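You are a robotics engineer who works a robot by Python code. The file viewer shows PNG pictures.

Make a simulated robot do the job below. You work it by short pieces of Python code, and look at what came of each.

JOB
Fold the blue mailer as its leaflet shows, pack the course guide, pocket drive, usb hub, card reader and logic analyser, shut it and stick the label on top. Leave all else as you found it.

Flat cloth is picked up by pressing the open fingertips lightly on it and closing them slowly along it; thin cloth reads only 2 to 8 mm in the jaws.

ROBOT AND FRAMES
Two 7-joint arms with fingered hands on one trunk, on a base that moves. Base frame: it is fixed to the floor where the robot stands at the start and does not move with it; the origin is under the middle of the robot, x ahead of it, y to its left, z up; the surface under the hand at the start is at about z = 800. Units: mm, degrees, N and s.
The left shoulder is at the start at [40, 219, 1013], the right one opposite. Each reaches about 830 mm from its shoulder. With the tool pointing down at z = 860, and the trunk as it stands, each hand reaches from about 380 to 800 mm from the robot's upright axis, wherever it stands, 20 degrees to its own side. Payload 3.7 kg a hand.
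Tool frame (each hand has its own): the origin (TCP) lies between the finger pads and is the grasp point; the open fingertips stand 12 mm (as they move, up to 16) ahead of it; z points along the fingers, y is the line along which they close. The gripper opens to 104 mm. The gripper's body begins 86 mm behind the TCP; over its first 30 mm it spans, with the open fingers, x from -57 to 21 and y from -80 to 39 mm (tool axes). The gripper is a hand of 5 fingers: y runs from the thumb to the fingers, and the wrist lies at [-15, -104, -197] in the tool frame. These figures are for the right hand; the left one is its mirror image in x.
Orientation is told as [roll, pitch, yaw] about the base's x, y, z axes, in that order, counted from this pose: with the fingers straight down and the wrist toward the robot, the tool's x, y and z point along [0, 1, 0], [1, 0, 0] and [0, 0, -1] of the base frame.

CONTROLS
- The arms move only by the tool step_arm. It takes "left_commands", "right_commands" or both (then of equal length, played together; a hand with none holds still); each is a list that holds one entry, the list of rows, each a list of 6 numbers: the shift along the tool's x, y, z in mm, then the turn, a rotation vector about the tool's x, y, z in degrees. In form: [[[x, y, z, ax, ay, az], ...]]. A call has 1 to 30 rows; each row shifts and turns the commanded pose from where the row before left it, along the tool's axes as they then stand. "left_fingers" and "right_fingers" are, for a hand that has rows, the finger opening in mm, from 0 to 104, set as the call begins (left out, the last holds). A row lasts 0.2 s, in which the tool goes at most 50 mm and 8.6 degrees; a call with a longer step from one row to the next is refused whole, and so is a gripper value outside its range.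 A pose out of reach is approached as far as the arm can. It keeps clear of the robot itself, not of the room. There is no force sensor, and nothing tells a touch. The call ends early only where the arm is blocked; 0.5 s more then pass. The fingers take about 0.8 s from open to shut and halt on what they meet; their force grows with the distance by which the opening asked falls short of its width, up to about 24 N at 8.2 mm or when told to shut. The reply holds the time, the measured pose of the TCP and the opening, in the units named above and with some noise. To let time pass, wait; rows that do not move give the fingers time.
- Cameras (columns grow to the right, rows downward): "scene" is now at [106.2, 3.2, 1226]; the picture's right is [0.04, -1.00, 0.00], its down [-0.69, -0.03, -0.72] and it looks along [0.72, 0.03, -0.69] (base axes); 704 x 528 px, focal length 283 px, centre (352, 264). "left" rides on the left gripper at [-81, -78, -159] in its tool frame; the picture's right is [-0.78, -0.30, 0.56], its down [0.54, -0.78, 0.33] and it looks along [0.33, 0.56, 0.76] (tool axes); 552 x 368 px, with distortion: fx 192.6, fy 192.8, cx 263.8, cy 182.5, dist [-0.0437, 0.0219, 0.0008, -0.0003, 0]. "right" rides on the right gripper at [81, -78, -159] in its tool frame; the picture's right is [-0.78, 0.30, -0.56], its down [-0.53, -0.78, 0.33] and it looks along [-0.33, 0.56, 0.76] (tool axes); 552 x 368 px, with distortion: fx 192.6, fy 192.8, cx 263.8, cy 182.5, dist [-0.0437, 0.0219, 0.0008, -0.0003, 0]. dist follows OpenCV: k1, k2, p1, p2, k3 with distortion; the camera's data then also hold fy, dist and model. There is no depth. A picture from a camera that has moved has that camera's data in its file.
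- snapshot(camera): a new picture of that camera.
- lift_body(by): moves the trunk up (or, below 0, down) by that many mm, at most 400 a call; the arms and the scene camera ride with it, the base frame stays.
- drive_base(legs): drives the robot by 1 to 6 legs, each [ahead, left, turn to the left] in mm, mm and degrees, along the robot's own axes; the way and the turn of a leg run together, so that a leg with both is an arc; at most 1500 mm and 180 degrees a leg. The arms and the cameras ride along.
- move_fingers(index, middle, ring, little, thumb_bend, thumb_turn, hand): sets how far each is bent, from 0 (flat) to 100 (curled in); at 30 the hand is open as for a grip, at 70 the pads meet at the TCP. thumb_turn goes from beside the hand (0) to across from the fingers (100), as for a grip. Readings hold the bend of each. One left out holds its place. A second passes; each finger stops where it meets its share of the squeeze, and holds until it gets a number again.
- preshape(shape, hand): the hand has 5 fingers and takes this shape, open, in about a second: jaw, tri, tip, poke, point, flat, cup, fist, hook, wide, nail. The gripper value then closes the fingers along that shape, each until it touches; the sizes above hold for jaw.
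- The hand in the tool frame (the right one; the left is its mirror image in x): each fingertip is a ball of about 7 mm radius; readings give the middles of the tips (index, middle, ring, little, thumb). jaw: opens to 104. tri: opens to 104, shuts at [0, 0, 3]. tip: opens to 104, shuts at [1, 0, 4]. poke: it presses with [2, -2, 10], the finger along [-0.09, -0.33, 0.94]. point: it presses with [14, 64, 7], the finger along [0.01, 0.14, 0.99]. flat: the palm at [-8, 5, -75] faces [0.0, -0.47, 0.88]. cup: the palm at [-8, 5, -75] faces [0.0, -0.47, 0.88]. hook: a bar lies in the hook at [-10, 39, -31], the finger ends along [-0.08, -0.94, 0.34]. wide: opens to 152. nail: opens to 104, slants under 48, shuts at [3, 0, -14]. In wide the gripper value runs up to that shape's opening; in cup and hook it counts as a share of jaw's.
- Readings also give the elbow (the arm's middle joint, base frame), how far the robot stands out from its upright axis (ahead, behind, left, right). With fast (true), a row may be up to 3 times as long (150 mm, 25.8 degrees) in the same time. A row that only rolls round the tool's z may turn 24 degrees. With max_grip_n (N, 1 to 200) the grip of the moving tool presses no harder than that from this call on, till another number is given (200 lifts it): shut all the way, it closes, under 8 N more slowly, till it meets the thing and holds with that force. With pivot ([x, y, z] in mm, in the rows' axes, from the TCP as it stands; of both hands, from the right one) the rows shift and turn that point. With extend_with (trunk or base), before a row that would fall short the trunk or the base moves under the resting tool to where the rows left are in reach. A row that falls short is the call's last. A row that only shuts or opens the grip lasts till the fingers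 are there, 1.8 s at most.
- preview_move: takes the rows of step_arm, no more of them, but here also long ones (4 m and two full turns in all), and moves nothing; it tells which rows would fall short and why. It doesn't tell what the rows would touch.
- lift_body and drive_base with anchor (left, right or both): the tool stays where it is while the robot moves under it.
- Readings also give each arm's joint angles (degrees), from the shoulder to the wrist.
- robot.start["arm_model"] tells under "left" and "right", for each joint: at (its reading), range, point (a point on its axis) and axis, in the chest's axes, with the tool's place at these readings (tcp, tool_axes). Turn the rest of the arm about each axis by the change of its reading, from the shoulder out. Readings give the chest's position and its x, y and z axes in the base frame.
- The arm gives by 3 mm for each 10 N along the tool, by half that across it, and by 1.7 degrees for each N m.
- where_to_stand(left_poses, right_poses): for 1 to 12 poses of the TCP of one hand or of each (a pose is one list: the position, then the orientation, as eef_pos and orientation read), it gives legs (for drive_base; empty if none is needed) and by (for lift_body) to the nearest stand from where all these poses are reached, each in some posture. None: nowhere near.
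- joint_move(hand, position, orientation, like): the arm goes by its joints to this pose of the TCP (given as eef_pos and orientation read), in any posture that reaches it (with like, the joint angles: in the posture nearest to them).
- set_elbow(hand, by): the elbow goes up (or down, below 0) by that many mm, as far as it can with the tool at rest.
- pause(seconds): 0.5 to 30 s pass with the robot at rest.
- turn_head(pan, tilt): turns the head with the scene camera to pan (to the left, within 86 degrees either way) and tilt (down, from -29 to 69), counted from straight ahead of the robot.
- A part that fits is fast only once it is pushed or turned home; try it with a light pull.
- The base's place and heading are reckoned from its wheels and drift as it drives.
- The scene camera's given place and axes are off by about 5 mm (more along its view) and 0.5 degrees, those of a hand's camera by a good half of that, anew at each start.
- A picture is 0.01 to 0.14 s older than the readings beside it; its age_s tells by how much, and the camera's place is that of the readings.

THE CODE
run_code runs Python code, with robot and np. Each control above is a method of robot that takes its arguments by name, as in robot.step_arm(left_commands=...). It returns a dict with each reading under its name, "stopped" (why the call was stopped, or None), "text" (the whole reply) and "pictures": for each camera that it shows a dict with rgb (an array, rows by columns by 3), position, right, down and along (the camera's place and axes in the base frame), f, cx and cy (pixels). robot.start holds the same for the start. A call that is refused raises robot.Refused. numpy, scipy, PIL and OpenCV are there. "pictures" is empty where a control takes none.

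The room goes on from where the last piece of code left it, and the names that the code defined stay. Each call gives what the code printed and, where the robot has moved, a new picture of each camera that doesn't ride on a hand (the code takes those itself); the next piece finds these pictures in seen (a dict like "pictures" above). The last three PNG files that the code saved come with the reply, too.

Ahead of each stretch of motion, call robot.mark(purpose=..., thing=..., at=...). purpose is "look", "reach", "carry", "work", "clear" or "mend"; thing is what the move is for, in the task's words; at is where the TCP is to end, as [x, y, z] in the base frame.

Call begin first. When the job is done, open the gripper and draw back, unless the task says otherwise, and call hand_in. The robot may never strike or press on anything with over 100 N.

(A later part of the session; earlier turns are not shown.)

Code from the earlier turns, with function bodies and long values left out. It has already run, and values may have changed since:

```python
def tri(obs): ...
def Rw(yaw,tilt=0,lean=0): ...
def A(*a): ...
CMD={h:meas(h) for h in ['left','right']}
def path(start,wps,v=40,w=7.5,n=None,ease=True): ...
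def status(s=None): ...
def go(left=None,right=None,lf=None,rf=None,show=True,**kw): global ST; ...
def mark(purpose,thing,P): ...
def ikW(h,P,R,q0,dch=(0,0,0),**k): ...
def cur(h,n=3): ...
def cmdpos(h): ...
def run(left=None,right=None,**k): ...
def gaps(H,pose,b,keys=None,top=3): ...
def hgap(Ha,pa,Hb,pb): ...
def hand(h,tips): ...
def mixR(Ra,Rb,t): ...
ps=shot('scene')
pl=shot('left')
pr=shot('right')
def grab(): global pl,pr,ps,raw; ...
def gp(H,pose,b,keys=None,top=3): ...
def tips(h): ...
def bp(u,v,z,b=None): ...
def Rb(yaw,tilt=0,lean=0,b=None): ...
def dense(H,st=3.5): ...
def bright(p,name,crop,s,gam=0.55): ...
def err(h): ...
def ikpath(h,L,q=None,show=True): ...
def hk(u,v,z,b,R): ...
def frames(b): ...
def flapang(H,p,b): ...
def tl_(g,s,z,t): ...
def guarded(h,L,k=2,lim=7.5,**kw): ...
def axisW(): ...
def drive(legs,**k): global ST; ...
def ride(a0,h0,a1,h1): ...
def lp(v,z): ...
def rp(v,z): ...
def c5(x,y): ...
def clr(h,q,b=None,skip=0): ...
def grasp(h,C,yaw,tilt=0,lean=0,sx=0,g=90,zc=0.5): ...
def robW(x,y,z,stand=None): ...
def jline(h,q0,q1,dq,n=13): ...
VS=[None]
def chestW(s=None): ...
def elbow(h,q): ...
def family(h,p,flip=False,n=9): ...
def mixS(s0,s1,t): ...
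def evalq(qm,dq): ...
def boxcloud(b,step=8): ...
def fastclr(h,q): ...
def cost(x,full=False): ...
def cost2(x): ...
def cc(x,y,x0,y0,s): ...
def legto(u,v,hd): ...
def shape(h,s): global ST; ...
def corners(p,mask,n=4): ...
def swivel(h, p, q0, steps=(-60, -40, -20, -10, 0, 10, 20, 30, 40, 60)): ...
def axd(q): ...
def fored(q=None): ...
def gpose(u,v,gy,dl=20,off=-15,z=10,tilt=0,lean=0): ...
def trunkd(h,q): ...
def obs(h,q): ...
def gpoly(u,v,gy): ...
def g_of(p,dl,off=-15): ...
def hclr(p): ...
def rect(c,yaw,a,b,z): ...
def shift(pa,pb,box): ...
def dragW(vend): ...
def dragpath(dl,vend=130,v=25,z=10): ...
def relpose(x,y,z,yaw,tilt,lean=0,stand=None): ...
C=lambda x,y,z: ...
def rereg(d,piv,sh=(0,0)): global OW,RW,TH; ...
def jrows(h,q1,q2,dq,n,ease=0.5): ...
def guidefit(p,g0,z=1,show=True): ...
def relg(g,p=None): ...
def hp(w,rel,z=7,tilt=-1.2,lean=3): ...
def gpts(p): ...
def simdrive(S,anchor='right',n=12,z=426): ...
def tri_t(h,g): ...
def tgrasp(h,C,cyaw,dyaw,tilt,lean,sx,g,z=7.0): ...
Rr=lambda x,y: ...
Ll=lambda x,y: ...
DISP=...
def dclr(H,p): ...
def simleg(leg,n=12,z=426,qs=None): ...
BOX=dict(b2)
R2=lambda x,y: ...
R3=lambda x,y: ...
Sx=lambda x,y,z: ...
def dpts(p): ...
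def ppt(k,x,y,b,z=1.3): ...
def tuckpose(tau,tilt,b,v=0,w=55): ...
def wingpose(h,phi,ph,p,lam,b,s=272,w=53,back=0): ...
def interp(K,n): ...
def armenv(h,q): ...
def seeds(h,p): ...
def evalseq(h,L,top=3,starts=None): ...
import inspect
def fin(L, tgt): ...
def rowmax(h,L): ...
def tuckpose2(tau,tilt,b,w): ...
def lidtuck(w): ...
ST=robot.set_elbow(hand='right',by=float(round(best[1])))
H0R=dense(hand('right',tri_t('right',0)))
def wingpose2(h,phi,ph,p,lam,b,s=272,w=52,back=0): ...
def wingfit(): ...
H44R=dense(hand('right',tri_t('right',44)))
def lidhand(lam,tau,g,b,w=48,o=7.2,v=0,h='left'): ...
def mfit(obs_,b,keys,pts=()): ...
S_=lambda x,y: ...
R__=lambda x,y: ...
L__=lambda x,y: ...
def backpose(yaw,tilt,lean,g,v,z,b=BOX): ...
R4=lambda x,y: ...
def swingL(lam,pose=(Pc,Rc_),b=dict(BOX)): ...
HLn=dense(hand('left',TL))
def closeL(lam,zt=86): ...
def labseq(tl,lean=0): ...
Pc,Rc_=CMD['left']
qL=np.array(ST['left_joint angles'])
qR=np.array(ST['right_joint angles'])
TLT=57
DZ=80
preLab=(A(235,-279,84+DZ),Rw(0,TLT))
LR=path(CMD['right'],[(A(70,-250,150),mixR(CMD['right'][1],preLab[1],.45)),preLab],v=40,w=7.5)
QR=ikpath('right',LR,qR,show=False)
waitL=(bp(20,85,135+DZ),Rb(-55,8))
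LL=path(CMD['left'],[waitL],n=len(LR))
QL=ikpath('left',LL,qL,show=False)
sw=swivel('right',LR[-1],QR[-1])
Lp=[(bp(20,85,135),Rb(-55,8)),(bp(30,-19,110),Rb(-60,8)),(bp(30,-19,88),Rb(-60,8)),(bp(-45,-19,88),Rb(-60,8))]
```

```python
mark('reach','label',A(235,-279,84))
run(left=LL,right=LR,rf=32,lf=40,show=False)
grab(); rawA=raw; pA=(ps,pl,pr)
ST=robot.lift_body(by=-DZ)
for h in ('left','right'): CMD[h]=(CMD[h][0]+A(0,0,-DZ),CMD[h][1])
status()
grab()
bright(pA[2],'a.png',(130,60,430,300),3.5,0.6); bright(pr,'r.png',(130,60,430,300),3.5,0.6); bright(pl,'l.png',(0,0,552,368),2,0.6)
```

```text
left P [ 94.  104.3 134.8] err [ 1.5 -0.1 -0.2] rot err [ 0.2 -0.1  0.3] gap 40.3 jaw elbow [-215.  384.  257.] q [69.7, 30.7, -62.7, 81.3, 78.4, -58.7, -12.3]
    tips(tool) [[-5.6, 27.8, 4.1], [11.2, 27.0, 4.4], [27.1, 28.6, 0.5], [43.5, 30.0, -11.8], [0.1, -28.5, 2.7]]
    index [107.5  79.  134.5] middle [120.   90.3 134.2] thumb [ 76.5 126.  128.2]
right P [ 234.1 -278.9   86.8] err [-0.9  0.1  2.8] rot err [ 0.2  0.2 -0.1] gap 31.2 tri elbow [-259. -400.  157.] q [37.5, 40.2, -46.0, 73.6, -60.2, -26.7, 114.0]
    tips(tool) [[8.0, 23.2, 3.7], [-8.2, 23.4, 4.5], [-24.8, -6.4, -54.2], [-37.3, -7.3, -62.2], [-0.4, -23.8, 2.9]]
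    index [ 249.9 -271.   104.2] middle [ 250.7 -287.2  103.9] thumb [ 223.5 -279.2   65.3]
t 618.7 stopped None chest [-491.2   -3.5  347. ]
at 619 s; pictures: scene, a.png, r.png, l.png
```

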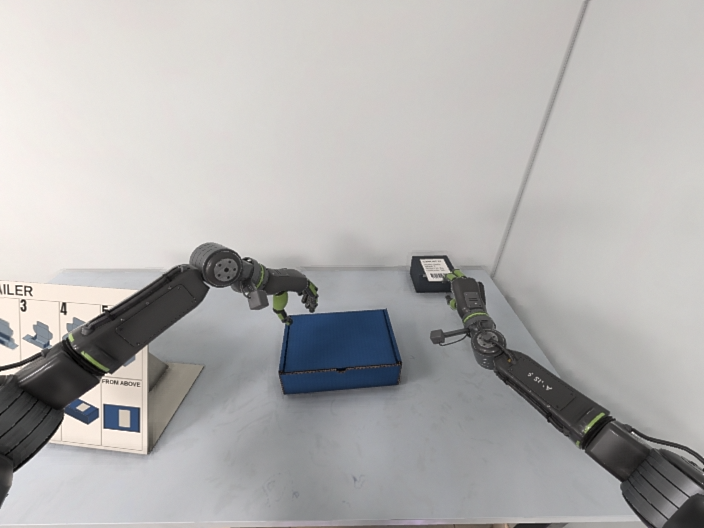

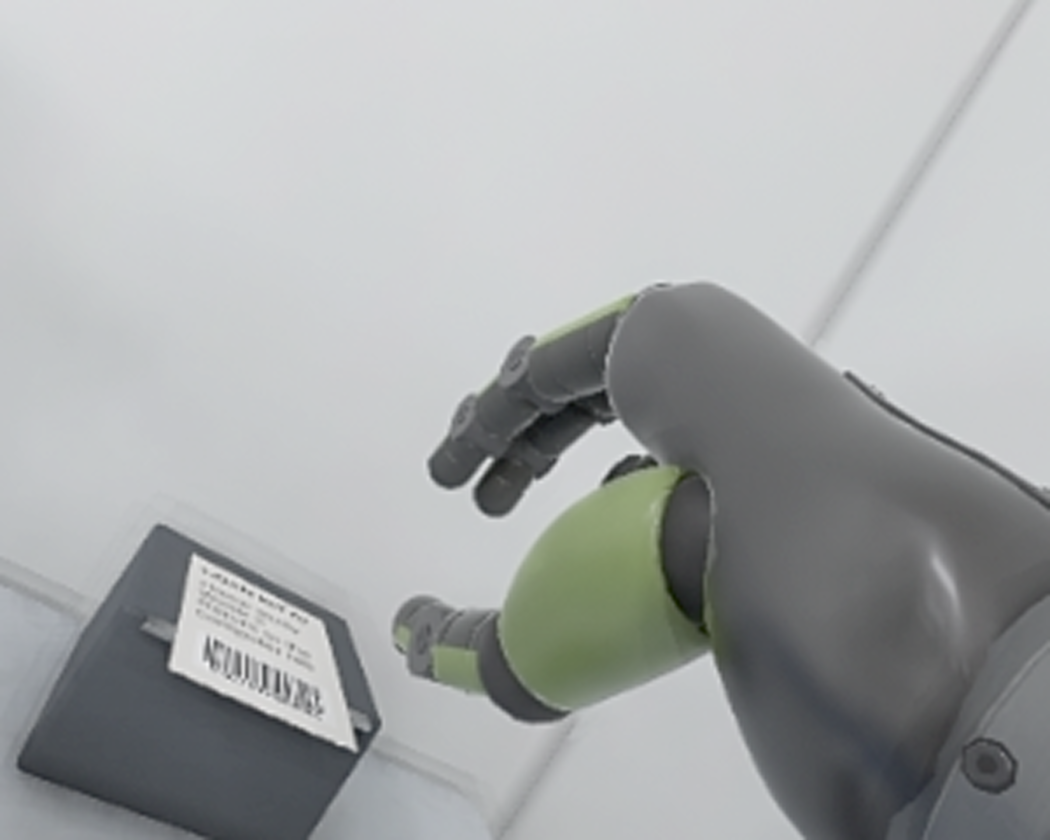

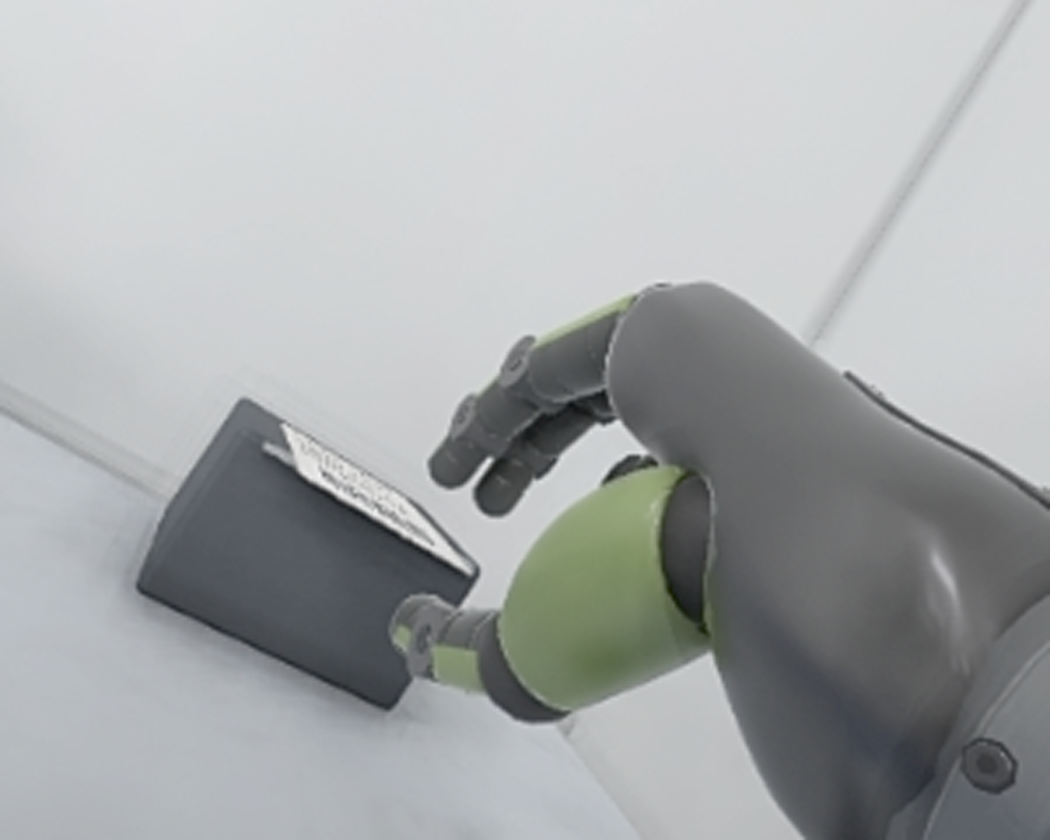

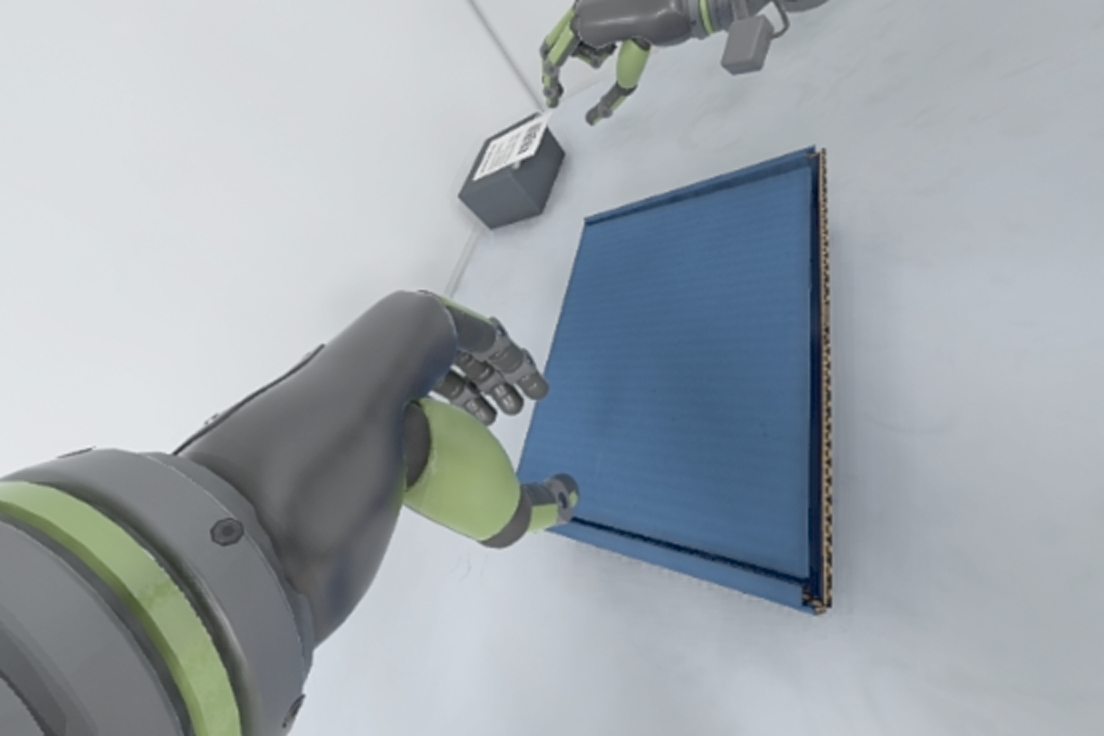

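```python
bright(pA[2],'a.png',(155,200,255,290),10,0.7); bright(pr,'r.png',(190,165,280,240),11,0.7); bright(pl,'l.png',(220,40,320,120),10,0.7)
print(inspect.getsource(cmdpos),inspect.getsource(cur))
print(CMD['right'][0],cmdpos('right'),CMD['left'][0],cmdpos('left'))
```

```text
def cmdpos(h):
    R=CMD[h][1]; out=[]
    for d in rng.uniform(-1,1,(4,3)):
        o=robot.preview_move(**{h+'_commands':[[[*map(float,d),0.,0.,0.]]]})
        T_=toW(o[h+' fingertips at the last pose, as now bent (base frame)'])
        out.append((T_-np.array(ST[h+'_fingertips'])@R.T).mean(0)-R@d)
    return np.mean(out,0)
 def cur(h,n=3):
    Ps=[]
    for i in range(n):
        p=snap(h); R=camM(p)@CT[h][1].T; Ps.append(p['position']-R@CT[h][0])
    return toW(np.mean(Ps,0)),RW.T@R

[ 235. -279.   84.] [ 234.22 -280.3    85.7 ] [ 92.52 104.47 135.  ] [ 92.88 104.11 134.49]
at 619 s; pictures: scene, a.png, r.png, l.png
```

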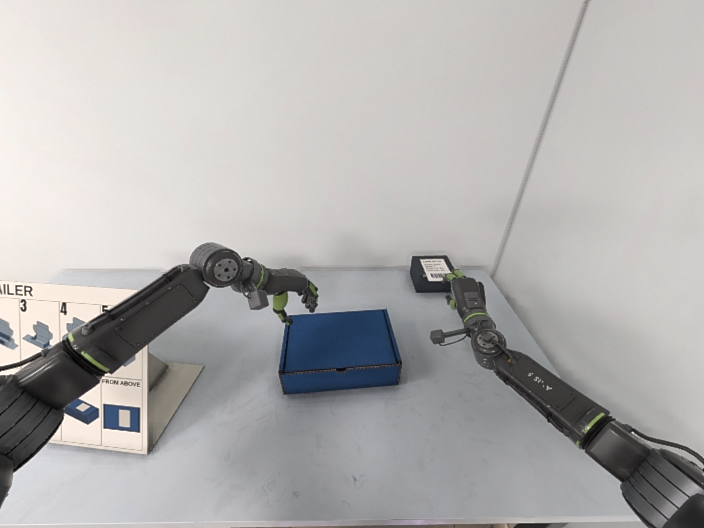

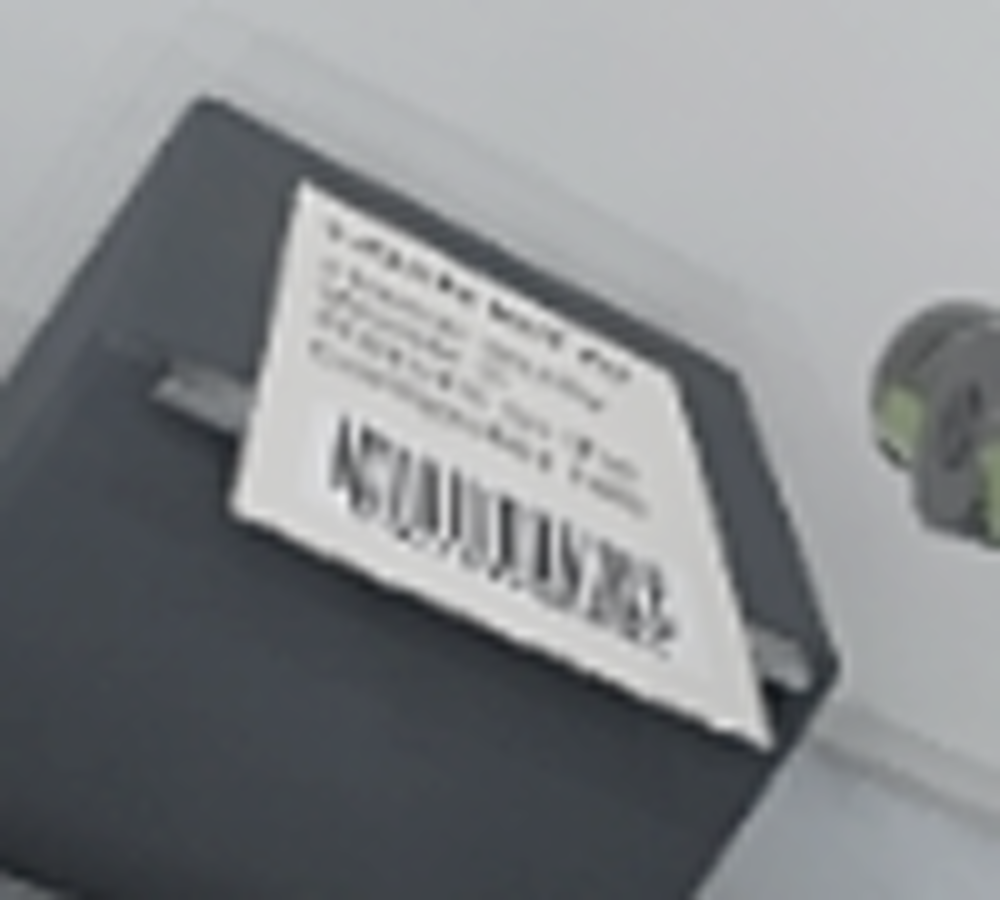

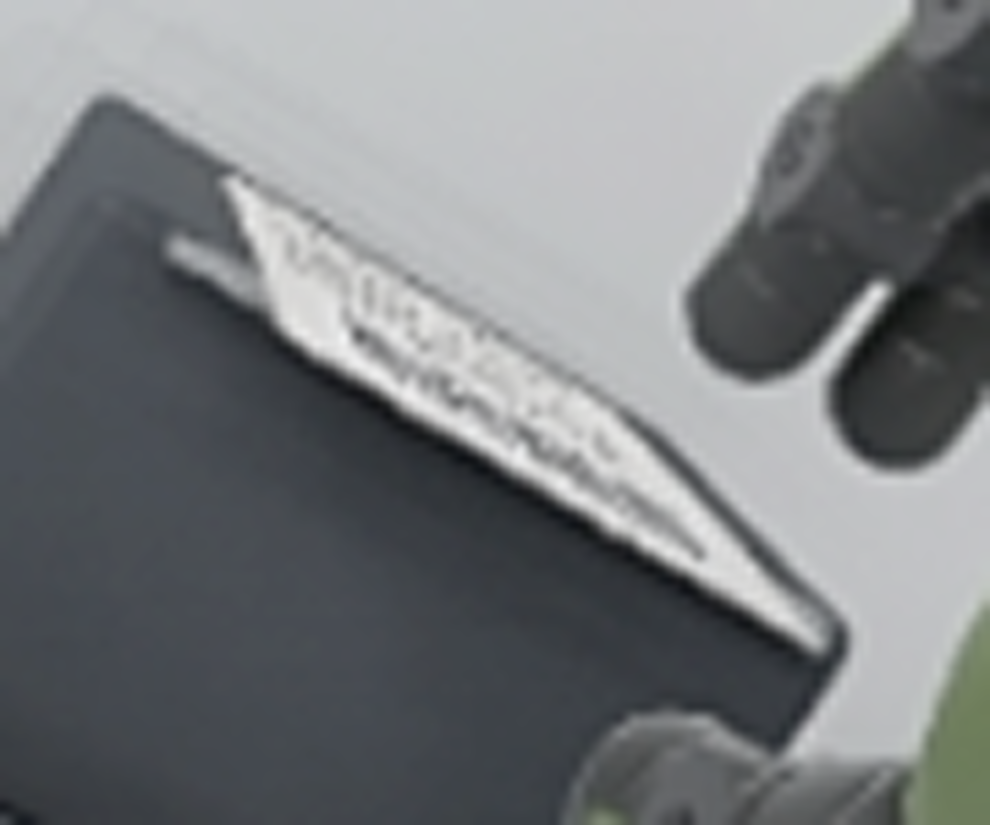

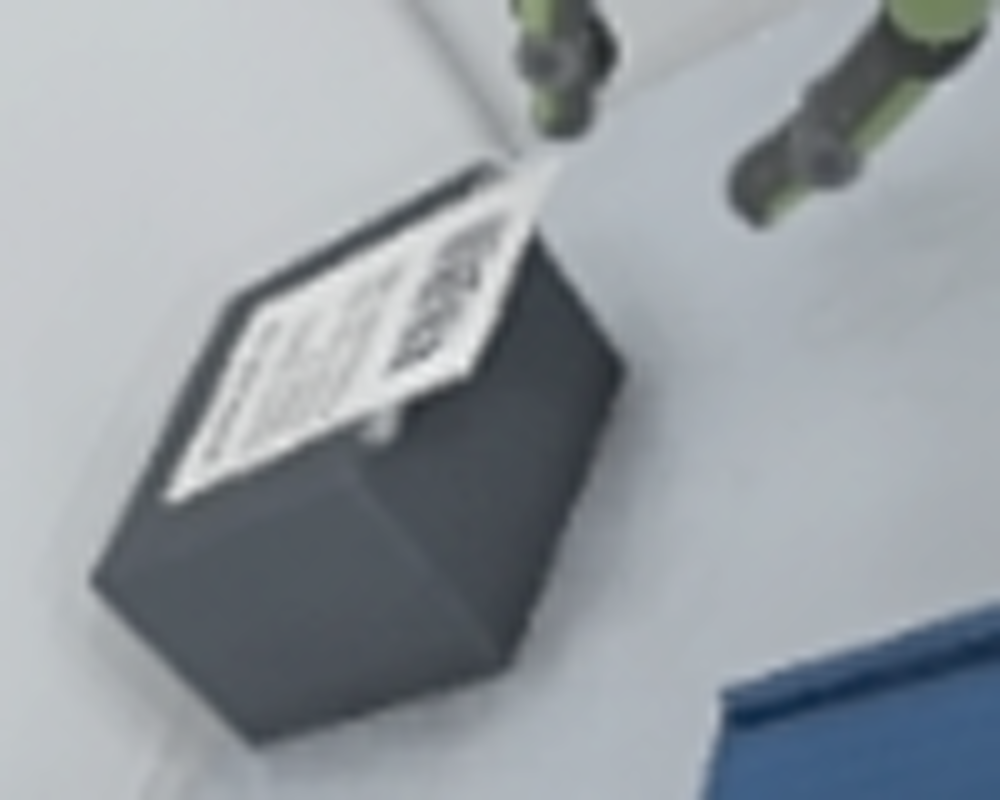

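```python
CMD['right']=(cmdpos('right'),CMD['right'][1])
a_=lambda x,y:(pA[2],*cc(x,y,155,200,10)); r_=lambda x,y:(pr,*cc(x,y,190,165,11)); l_=lambda x,y:(pl,*cc(x,y,220,40,10))
LAB={}
for n_,o in dict(farL=[a_(303,178),r_(220,173),l_(163,503)],farR=[a_(675,372),r_(612,408),l_(256,313)],nearL=[a_(231,514),r_(287,343),l_(472,376)],nearR=[a_(774,753),r_(828,660),l_(570,150)],barL=[a_(152,397),r_(165,250),l_(385,440)]).items():
    X,e=tri(o); X2,e2=tri(o[:2]); LAB[n_]=X; print(n_,np.round(X,1),np.round(e,1),np.round(X2,1))
print(np.linalg.norm(LAB['farL']-LAB['nearL']),np.linalg.norm(LAB['nearL']-LAB['nearR']))
```

```text
farL [ 406.6 -238.9   74.8] [0.2 1.3 1.2] [ 412.9 -239.3   72.9]
farR [ 407.2 -314.9   75. ] [0.2 0.6 0.8] [ 408.8 -315.3   74.3]
nearL [ 292.6 -241.8   72.5] [0.4 0.4 0.1] [ 292.5 -241.8   72.5]
nearR [ 288.8 -316.    74.5] [0.4 1.3 1.1] [ 293.7 -318.1   72.6]
barL [ 315.5 -228.7   71.8] [1.  0.7 1.6] [ 313.9 -228.4   71.4]
114.04897386784332 74.3185931512284
at 619 s; pictures: scene
```

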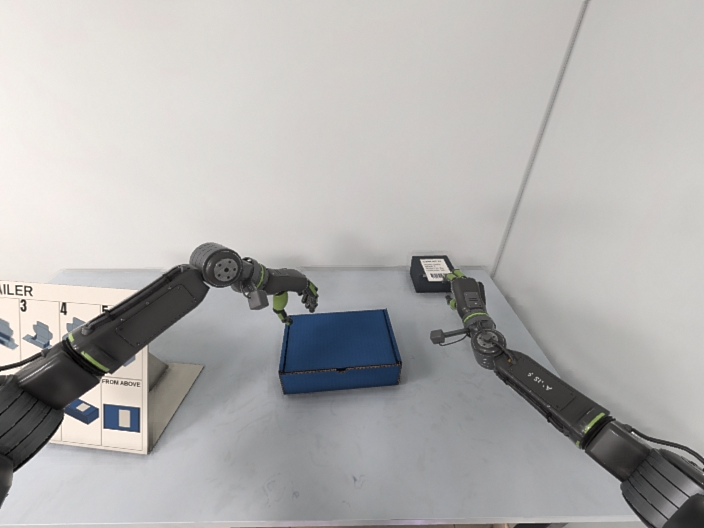

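```python
qR=np.array(ST['right_joint angles'])
RL=Rw(1.4,TLT); PC=A(0,-2.3,3.3)
gLab=(A(305.5,-279.6,75.5)-RL@PC,RL)
R2=Rb(0,TLT)
seq=[gLab,(gLab[0]+A(-40,0,25),RL),(gLab[0]+A(-110,10,70),RL),(A(110,-130,175),R2),(bp(-45,-19,150),R2),(bp(-48,-19,102),R2)]
Ls=path(CMD['right'],seq,v=22)
Q=ikpath('right',Ls,qR,show=False)
for p,q in list(zip(Ls,Q))[::3]+[(Ls[-1],Q[-1])]: print(np.round(p[0]),np.round(q),round(armenv('right',q)),np.round(elbow('right',q)))
H32=dense(hand('right',tri_t('right',32)))
print(gLab[0],dclr(H32,gLab),dclr(H0R,gLab),gaps(H32,gLab,BOX,top=2))
print(gp(H0R,Ls[-1],BOX,top=3))
```

```text
[ 255. -280.   83.] [ 40.  36. -45.  66. -68. -23. 120.] 50 [-243. -382.  155.]
[ 303. -280.   80.] [ 51.  29. -51.  45. -92. -20. 148.] 47 [-199. -343.  176.]
[ 243. -279.  118.] [ 39.  40. -41.  75. -53. -22. 104.] 82 [-254. -398.  158.]
[ 191. -269.  150.] [ 36.  49. -45.  93. -39. -33.  95.] 40 [-282. -440.  178.]
[ 155. -226.  165.] [ 35.  50. -47. 105. -34. -42.  89.] 36 [-287. -444.  179.]
[ 125. -159.  174.] [ 36.  44. -51. 112. -33. -52.  82.] 61 [-273. -419.  161.]
[ 90. -95. 174.] [ 35.  36. -55. 117. -37. -62.  77.] 84 [-263. -382.  137.]
[ 51. -27. 164.] [ 33.  25. -61. 117. -44. -70.  72.] 54 [-258. -327.  107.]
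[ 34.  -4. 140.] [ 31.  22. -64. 115. -50. -72.  74.] 40 [-268. -309.   93.]
[ 32.  -4. 102.] [ 28.  22. -66. 110. -55. -69.  81.] 33 [-281. -311.   86.]
[ 303.99 -279.64   79.23] (10, 'thumb3') (-3, 'thumb3') [(48.7, 'table', 'thumb2'), (72.1, 'oR', 'cam', (17, -226, -92))]
[(1.9, 'lid', 'thumb2', (312, -17, -12)), (4.0, 'tuck', 'thumb2', (306, -17, 9)), (5.9, 'F', 'thumb2', (-174, -17, 11))]
at 619 s; pictures: none, as the robot has not moved
```

```python
mark('reach','label',gLab[0])
run(right=path(CMD['right'],[(gLab[0]+A(-20,0,1),RL,20),gLab+(10,)]))
grab()
bright(pr,'r.png',(190,130,340,280),7,0.7); bright(pl,'l.png',(220,30,320,120),10,0.7)
```

```text
left P [ 94.3 104.4 134.3] err [ 1.8 -0.1 -0.7] rot err [ 0.2 -0.1  0.3] gap 40.3 jaw elbow [-215.  384.  257.] q [69.7, 30.8, -62.7, 81.5, 78.3, -58.7, -12.2]
    tips(tool) [[-5.6, 27.8, 4.1], [11.2, 27.0, 4.4], [27.1, 28.6, 0.5], [43.5, 30.0, -11.8], [0.1, -28.5, 2.7]]
    index [107.8  79.1 134. ] middle [120.3  90.3 133.7] thumb [ 76.8 126.  127.7]
right P [ 305.3 -278.2   77.2] err [ 1.3  1.5 -2. ] rot err [-0.2  0.2 -0.1] gap 31.2 tri elbow [-200. -339.  177.] q [50.7, 29.0, -50.9, 44.9, -91.8, -19.7, 146.8]
    tips(tool) [[8.0, 23.2, 3.7], [-8.2, 23.4, 4.5], [-24.8, -6.4, -54.2], [-37.3, -7.3, -62.2], [-0.4, -23.8, 2.9]]
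    index [ 320.9 -269.7   94.6] middle [ 322.  -285.9   94.3] thumb [ 294.7 -278.9   55.7]
t 620.2 stopped None chest [-490.7   -3.3  346.9]
at 620 s; pictures: scene, r.png, l.png
```

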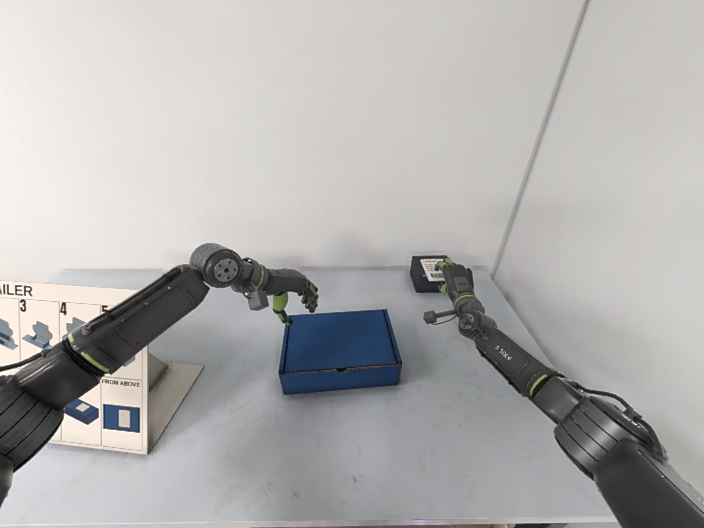

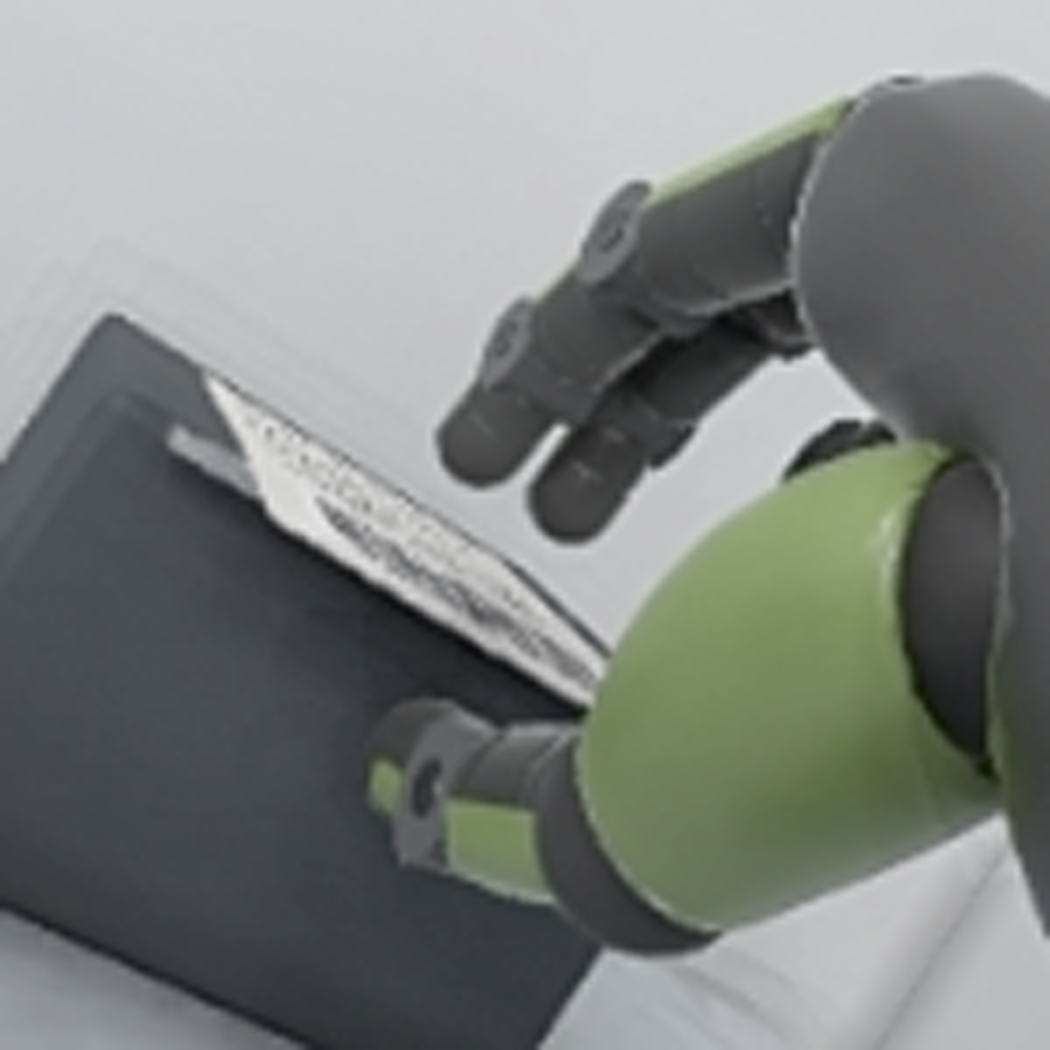

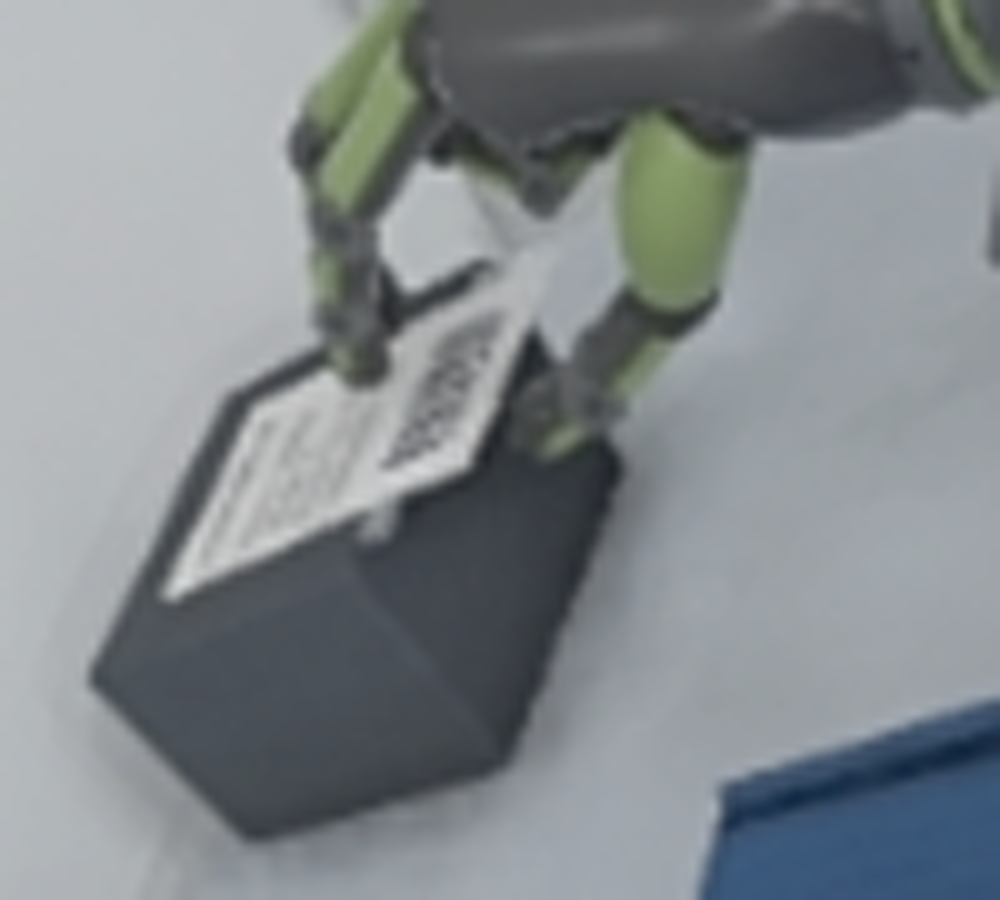

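```python
g2=(gLab[0]+A(-0.5,0,4),RL)
mark('reach','label',g2[0])
go(right=[g2],rf=16,max_grip_n=12,show=False)
go(right=[g2],rf=0,max_grip_n=12)
grab()
bright(pr,'r.png',(190,130,340,280),7,0.7); bright(pl,'l.png',(220,30,320,120),10,0.7)
```

```text
left P [ 94.7 104.6 133.9] err [ 2.2  0.2 -1.1] rot err [ 0.2 -0.1  0.3] gap 40.3 jaw elbow [-215.  384.  257.] q [69.7, 30.8, -62.7, 81.4, 78.4, -58.7, -12.3]
    tips(tool) [[-5.6, 27.8, 4.1], [11.2, 27.0, 4.4], [27.1, 28.6, 0.5], [43.5, 30.0, -11.8], [0.1, -28.5, 2.7]]
    index [108.2  79.3 133.6] middle [120.7  90.6 133.3] thumb [ 77.1 126.3 127.3]
right P [ 304.  -278.5   83.3] err [0.5 1.1 0.1] rot err [-0.2  0.1 -0.1] gap 0.1 tri elbow [-203. -344.  174.] q [50.2, 29.5, -49.5, 46.5, -89.8, -18.8, 144.0]
    tips(tool) [[6.7, 6.9, 4.4], [-8.1, 7.6, 4.2], [-24.6, -6.4, -57.5], [-35.9, -8.5, -62.8], [0.1, -5.1, 2.4]]
    index [ 311.3 -271.6   86.7] middle [ 311.9 -286.4   87.4] thumb [ 303.2 -278.4   77.7]
t 622.7 stopped None chest [-490.1   -1.4  346.1]
at 623 s; pictures: scene, r.png, l.png
```

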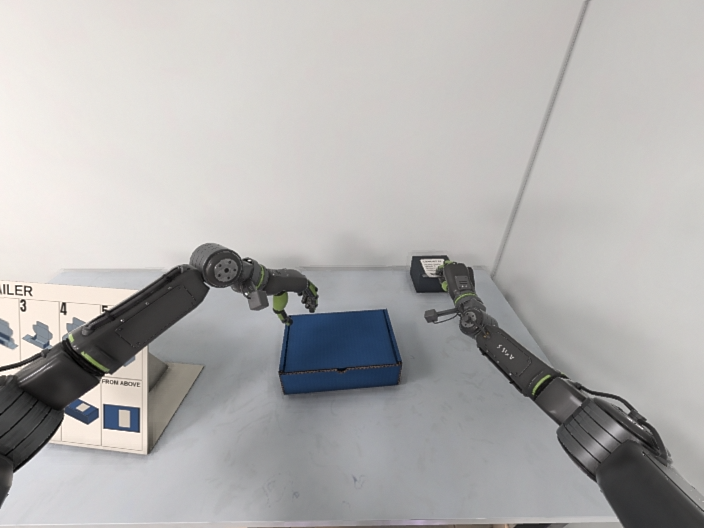

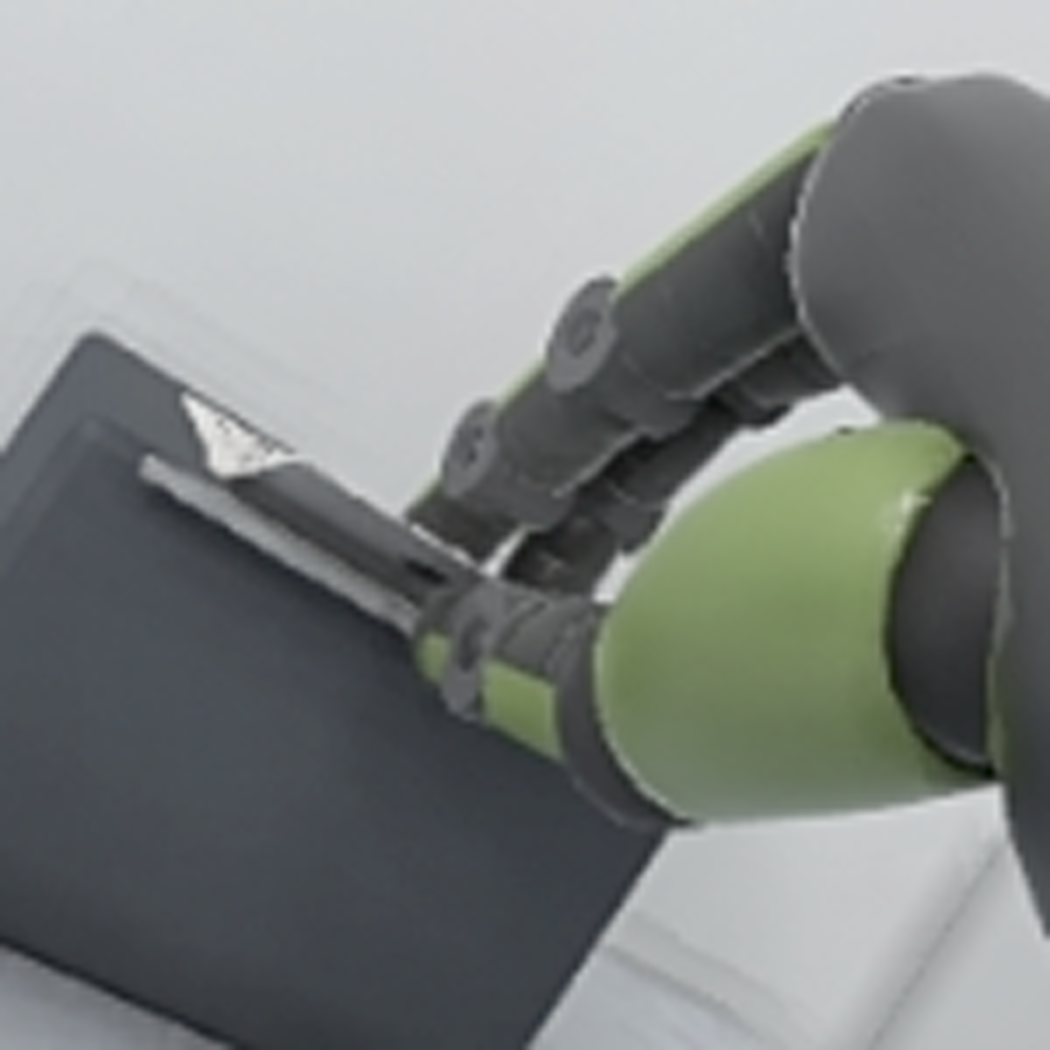

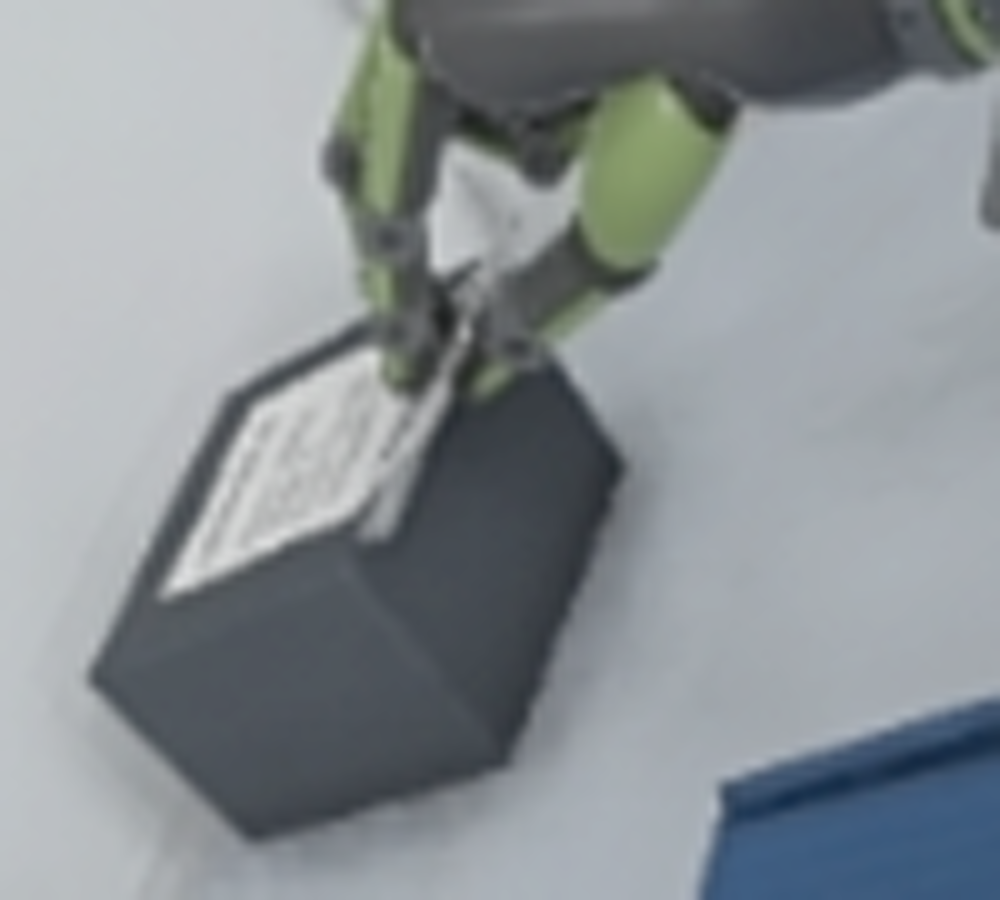

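```python
mark('work','label',g2[0]+A(-4,0,42))
run(right=path(CMD['right'],[(g2[0]+A(1,0,18),RL),(g2[0]+A(0,0,42),RL)],v=9))
grab()
bright(pr,'r.png',(160,130,340,310),6,0.7); bright(pl,'l.png',(220,10,320,120),9,0.7); bright(ps,'s.png',(395,235,495,315),9,0.7)
```

```text
left P [ 94.1 104.3 134.3] err [ 1.6 -0.2 -0.7] rot err [ 0.2 -0.1  0.3] gap 40.3 jaw elbow [-215.  384.  257.] q [69.7, 30.8, -62.7, 81.5, 78.4, -58.7, -12.3]
    tips(tool) [[-5.6, 27.8, 4.1], [11.2, 27.0, 4.4], [27.1, 28.6, 0.5], [43.5, 30.0, -11.8], [0.1, -28.5, 2.7]]
    index [107.6  79.  134. ] middle [120.1  90.2 133.7] thumb [ 76.6 125.9 127.7]
right P [ 304.4 -279.5  126.4] err [0.9 0.2 1.2] rot err [-0.2  0.2 -0.1] gap 0.1 tri elbow [-206. -359.  179.] q [49.7, 32.0, -44.0, 55.1, -67.6, -15.1, 118.4]
    tips(tool) [[9.0, 6.0, 4.3], [-8.4, 8.0, 3.1], [-25.5, -3.6, -66.3], [-36.6, -6.0, -70.3], [-0.5, -4.5, 3.0]]
    index [ 311.1 -270.3  129. ] middle [ 311.6 -287.7  131.4] thumb [ 304.5 -280.   121. ]
t 624.2 stopped None chest [-490.5   -1.7  346.2]
at 624 s; pictures: scene, r.png, l.png, s.png
```

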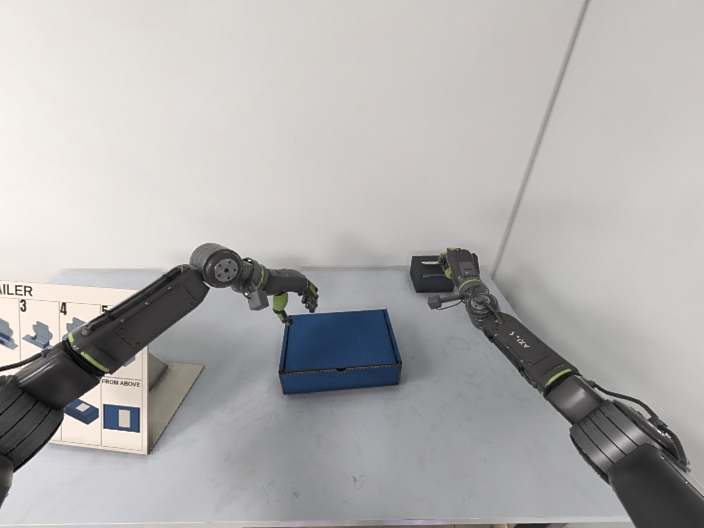

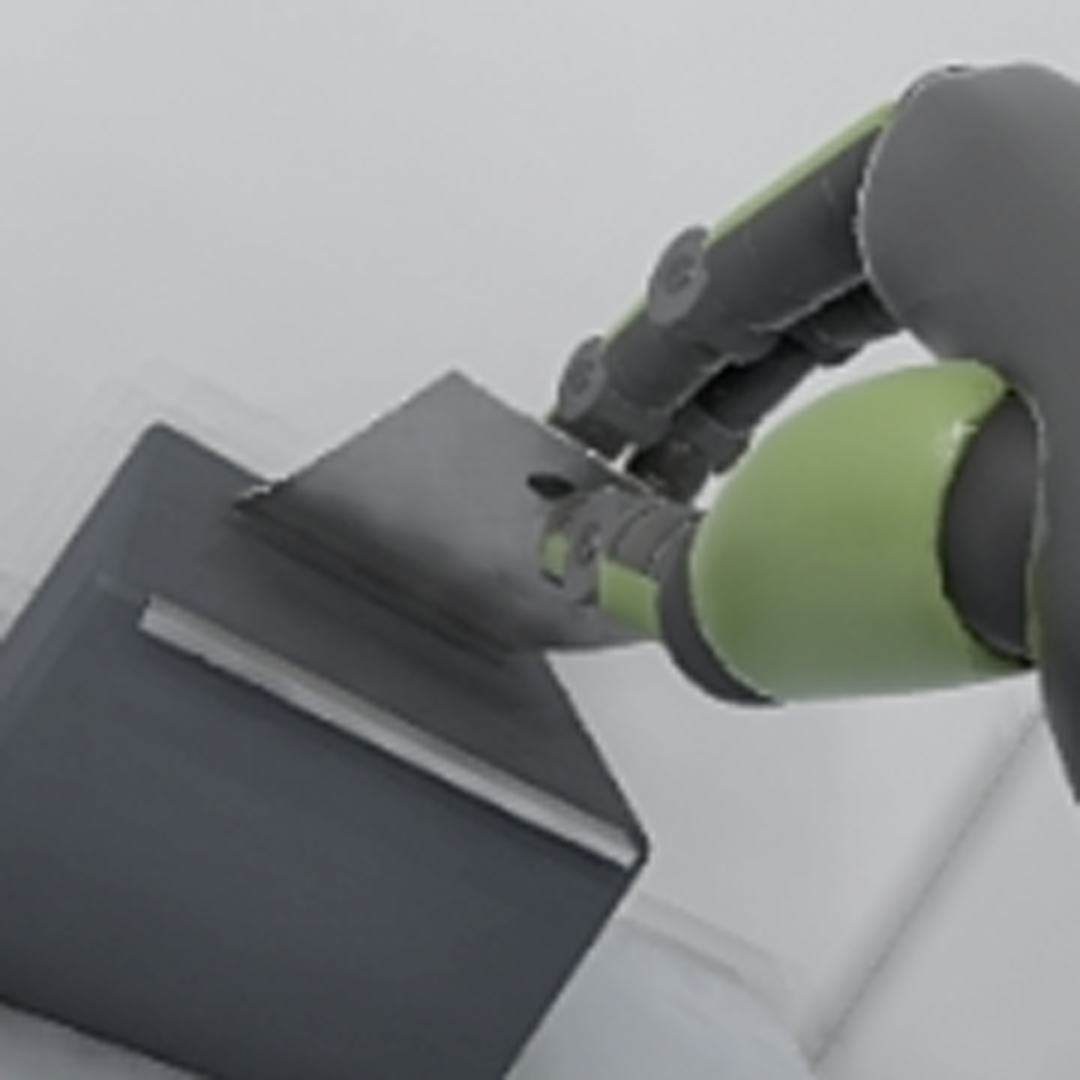

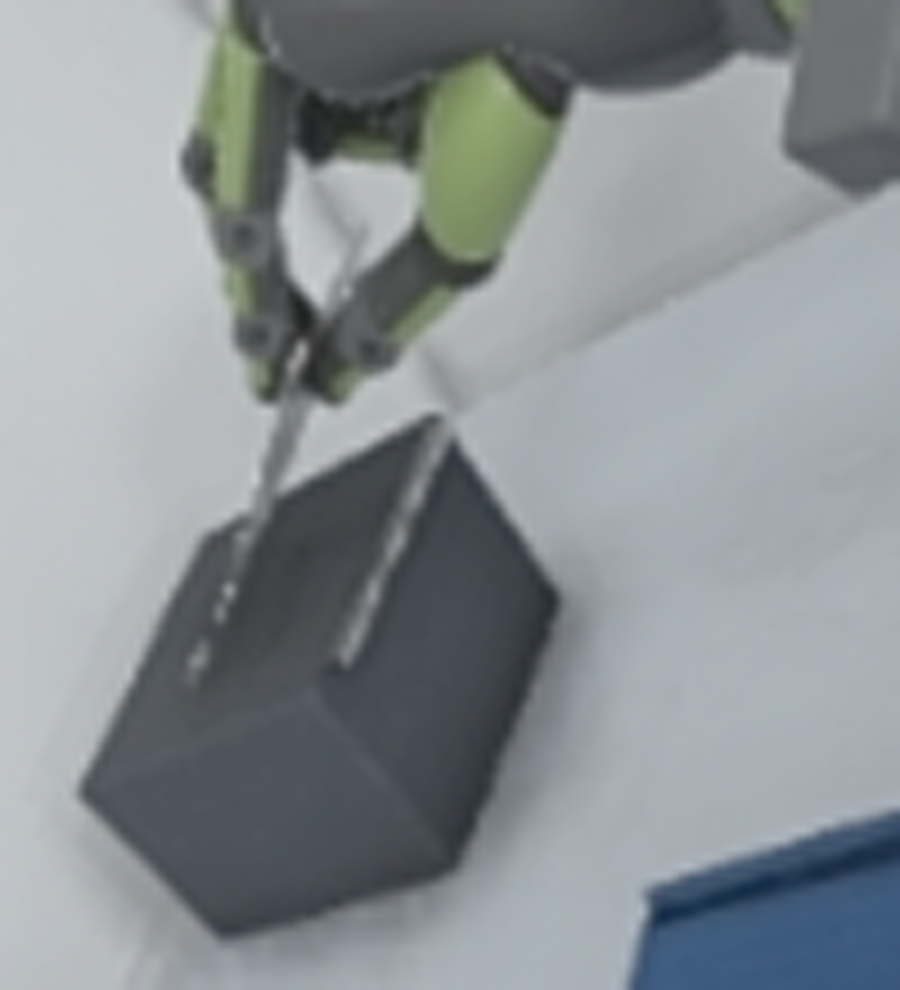

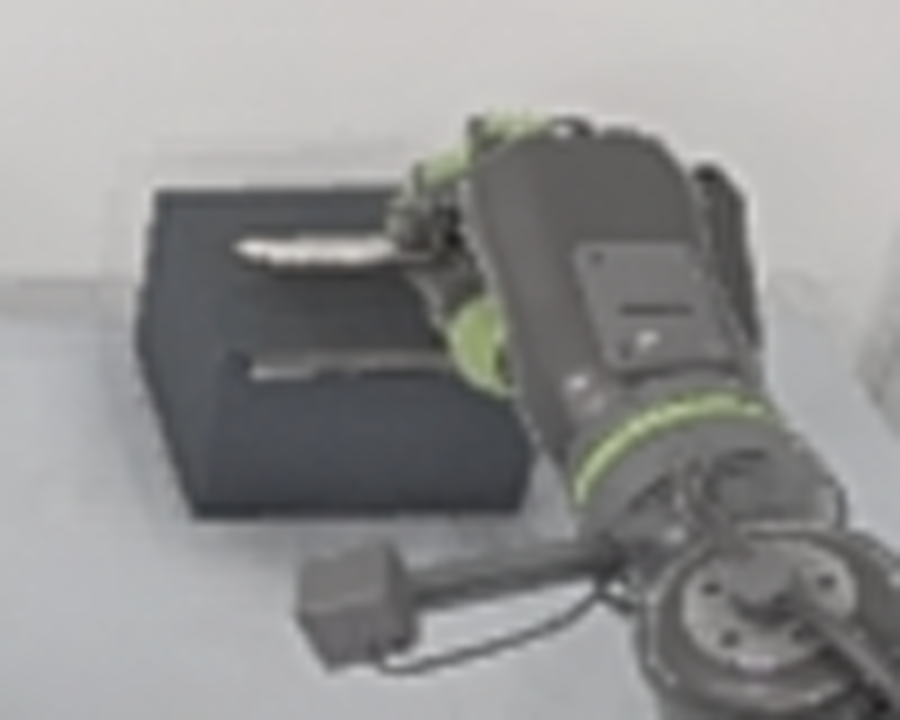

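```python
w1=(A(296,-279,165),RL,14); w2=(A(225,-225,195),mixR(RL,R2,.5),30)
L=path(CMD['right'],[w1,w2]); Q=ikpath('right',L,show=True); print([round(armenv('right',q)) for q in Q])
mark('carry','label',bp(-45,-19,150))
run(right=L)
grab()
bright(pr,'r.png',(160,130,340,310),6,0.7); bright(pl,'l.png',(200,0,360,130),7,0.7); bright(ps,'s.png',(370,205,490,305),8,0.7)
```

```text
[ 303. -280.  132.] [ 50.  32. -44.  55. -67. -15. 118.] 0.1 dq 1
   [ 302. -280.  145.] [ 51.  34. -46.  58. -59. -16. 112.] 0.1 dq 8
   [ 299. -279.  156.] [ 52.  36. -49.  61. -52. -18. 107.] 0.0 dq 7
   [ 295. -279.  166.] [ 53.  38. -51.  63. -46. -19. 104.] 0.0 dq 5
   [ 284. -272.  176.] [ 54.  40. -54.  69. -40. -22. 101.] 0.0 dq 6
   [ 265. -256.  184.] [ 54.  43. -56.  77. -34. -28.  97.] 0.1 dq 8
   [ 239. -236.  192.] [ 53.  46. -58.  86. -30. -34.  94.] 0.0 dq 9
   [ 225. -225.  195.] [ 52.  47. -58.  90. -29. -37.  92.] 0.0 dq 4
[99, 111, 105, 96, 85, 71, 60, 56]
left P [ 94.5 104.2 134.1] err [ 2.  -0.2 -0.9] rot err [ 0.2 -0.1  0.3] gap 40.3 jaw elbow [-218.  381.  259.] q [69.7, 30.7, -62.7, 81.3, 78.4, -58.8, -12.3]
    tips(tool) [[-5.6, 27.8, 4.1], [11.2, 27.0, 4.4], [27.1, 28.6, 0.5], [43.5, 30.0, -11.8], [0.1, -28.5, 2.7]]
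    index [108.   79.  133.8] middle [120.5  90.2 133.5] thumb [ 77.  125.9 127.5]
right P [ 227.1 -225.8  197.3] err [ 2.1 -0.8  2.3] rot err [-0.   0.3  0.2] gap 0.1 tri elbow [-235. -422.  216.] q [52.8, 47.0, -58.4, 90.2, -27.7, -37.0, 91.2]
    tips(tool) [[8.1, 6.3, 4.2], [-9.3, 6.0, 2.8], [-25.5, -3.6, -66.3], [-36.6, -6.0, -70.3], [-0.5, -4.5, 3.0]]
    index [ 233.6 -217.4  200.3] middle [ 233.2 -234.8  200.8] thumb [ 227.1 -226.3  191.9]
t 626.4 stopped None chest [-489.7   -3.2  346.2]
at 626 s; pictures: scene, r.png, l.png, s.png
```

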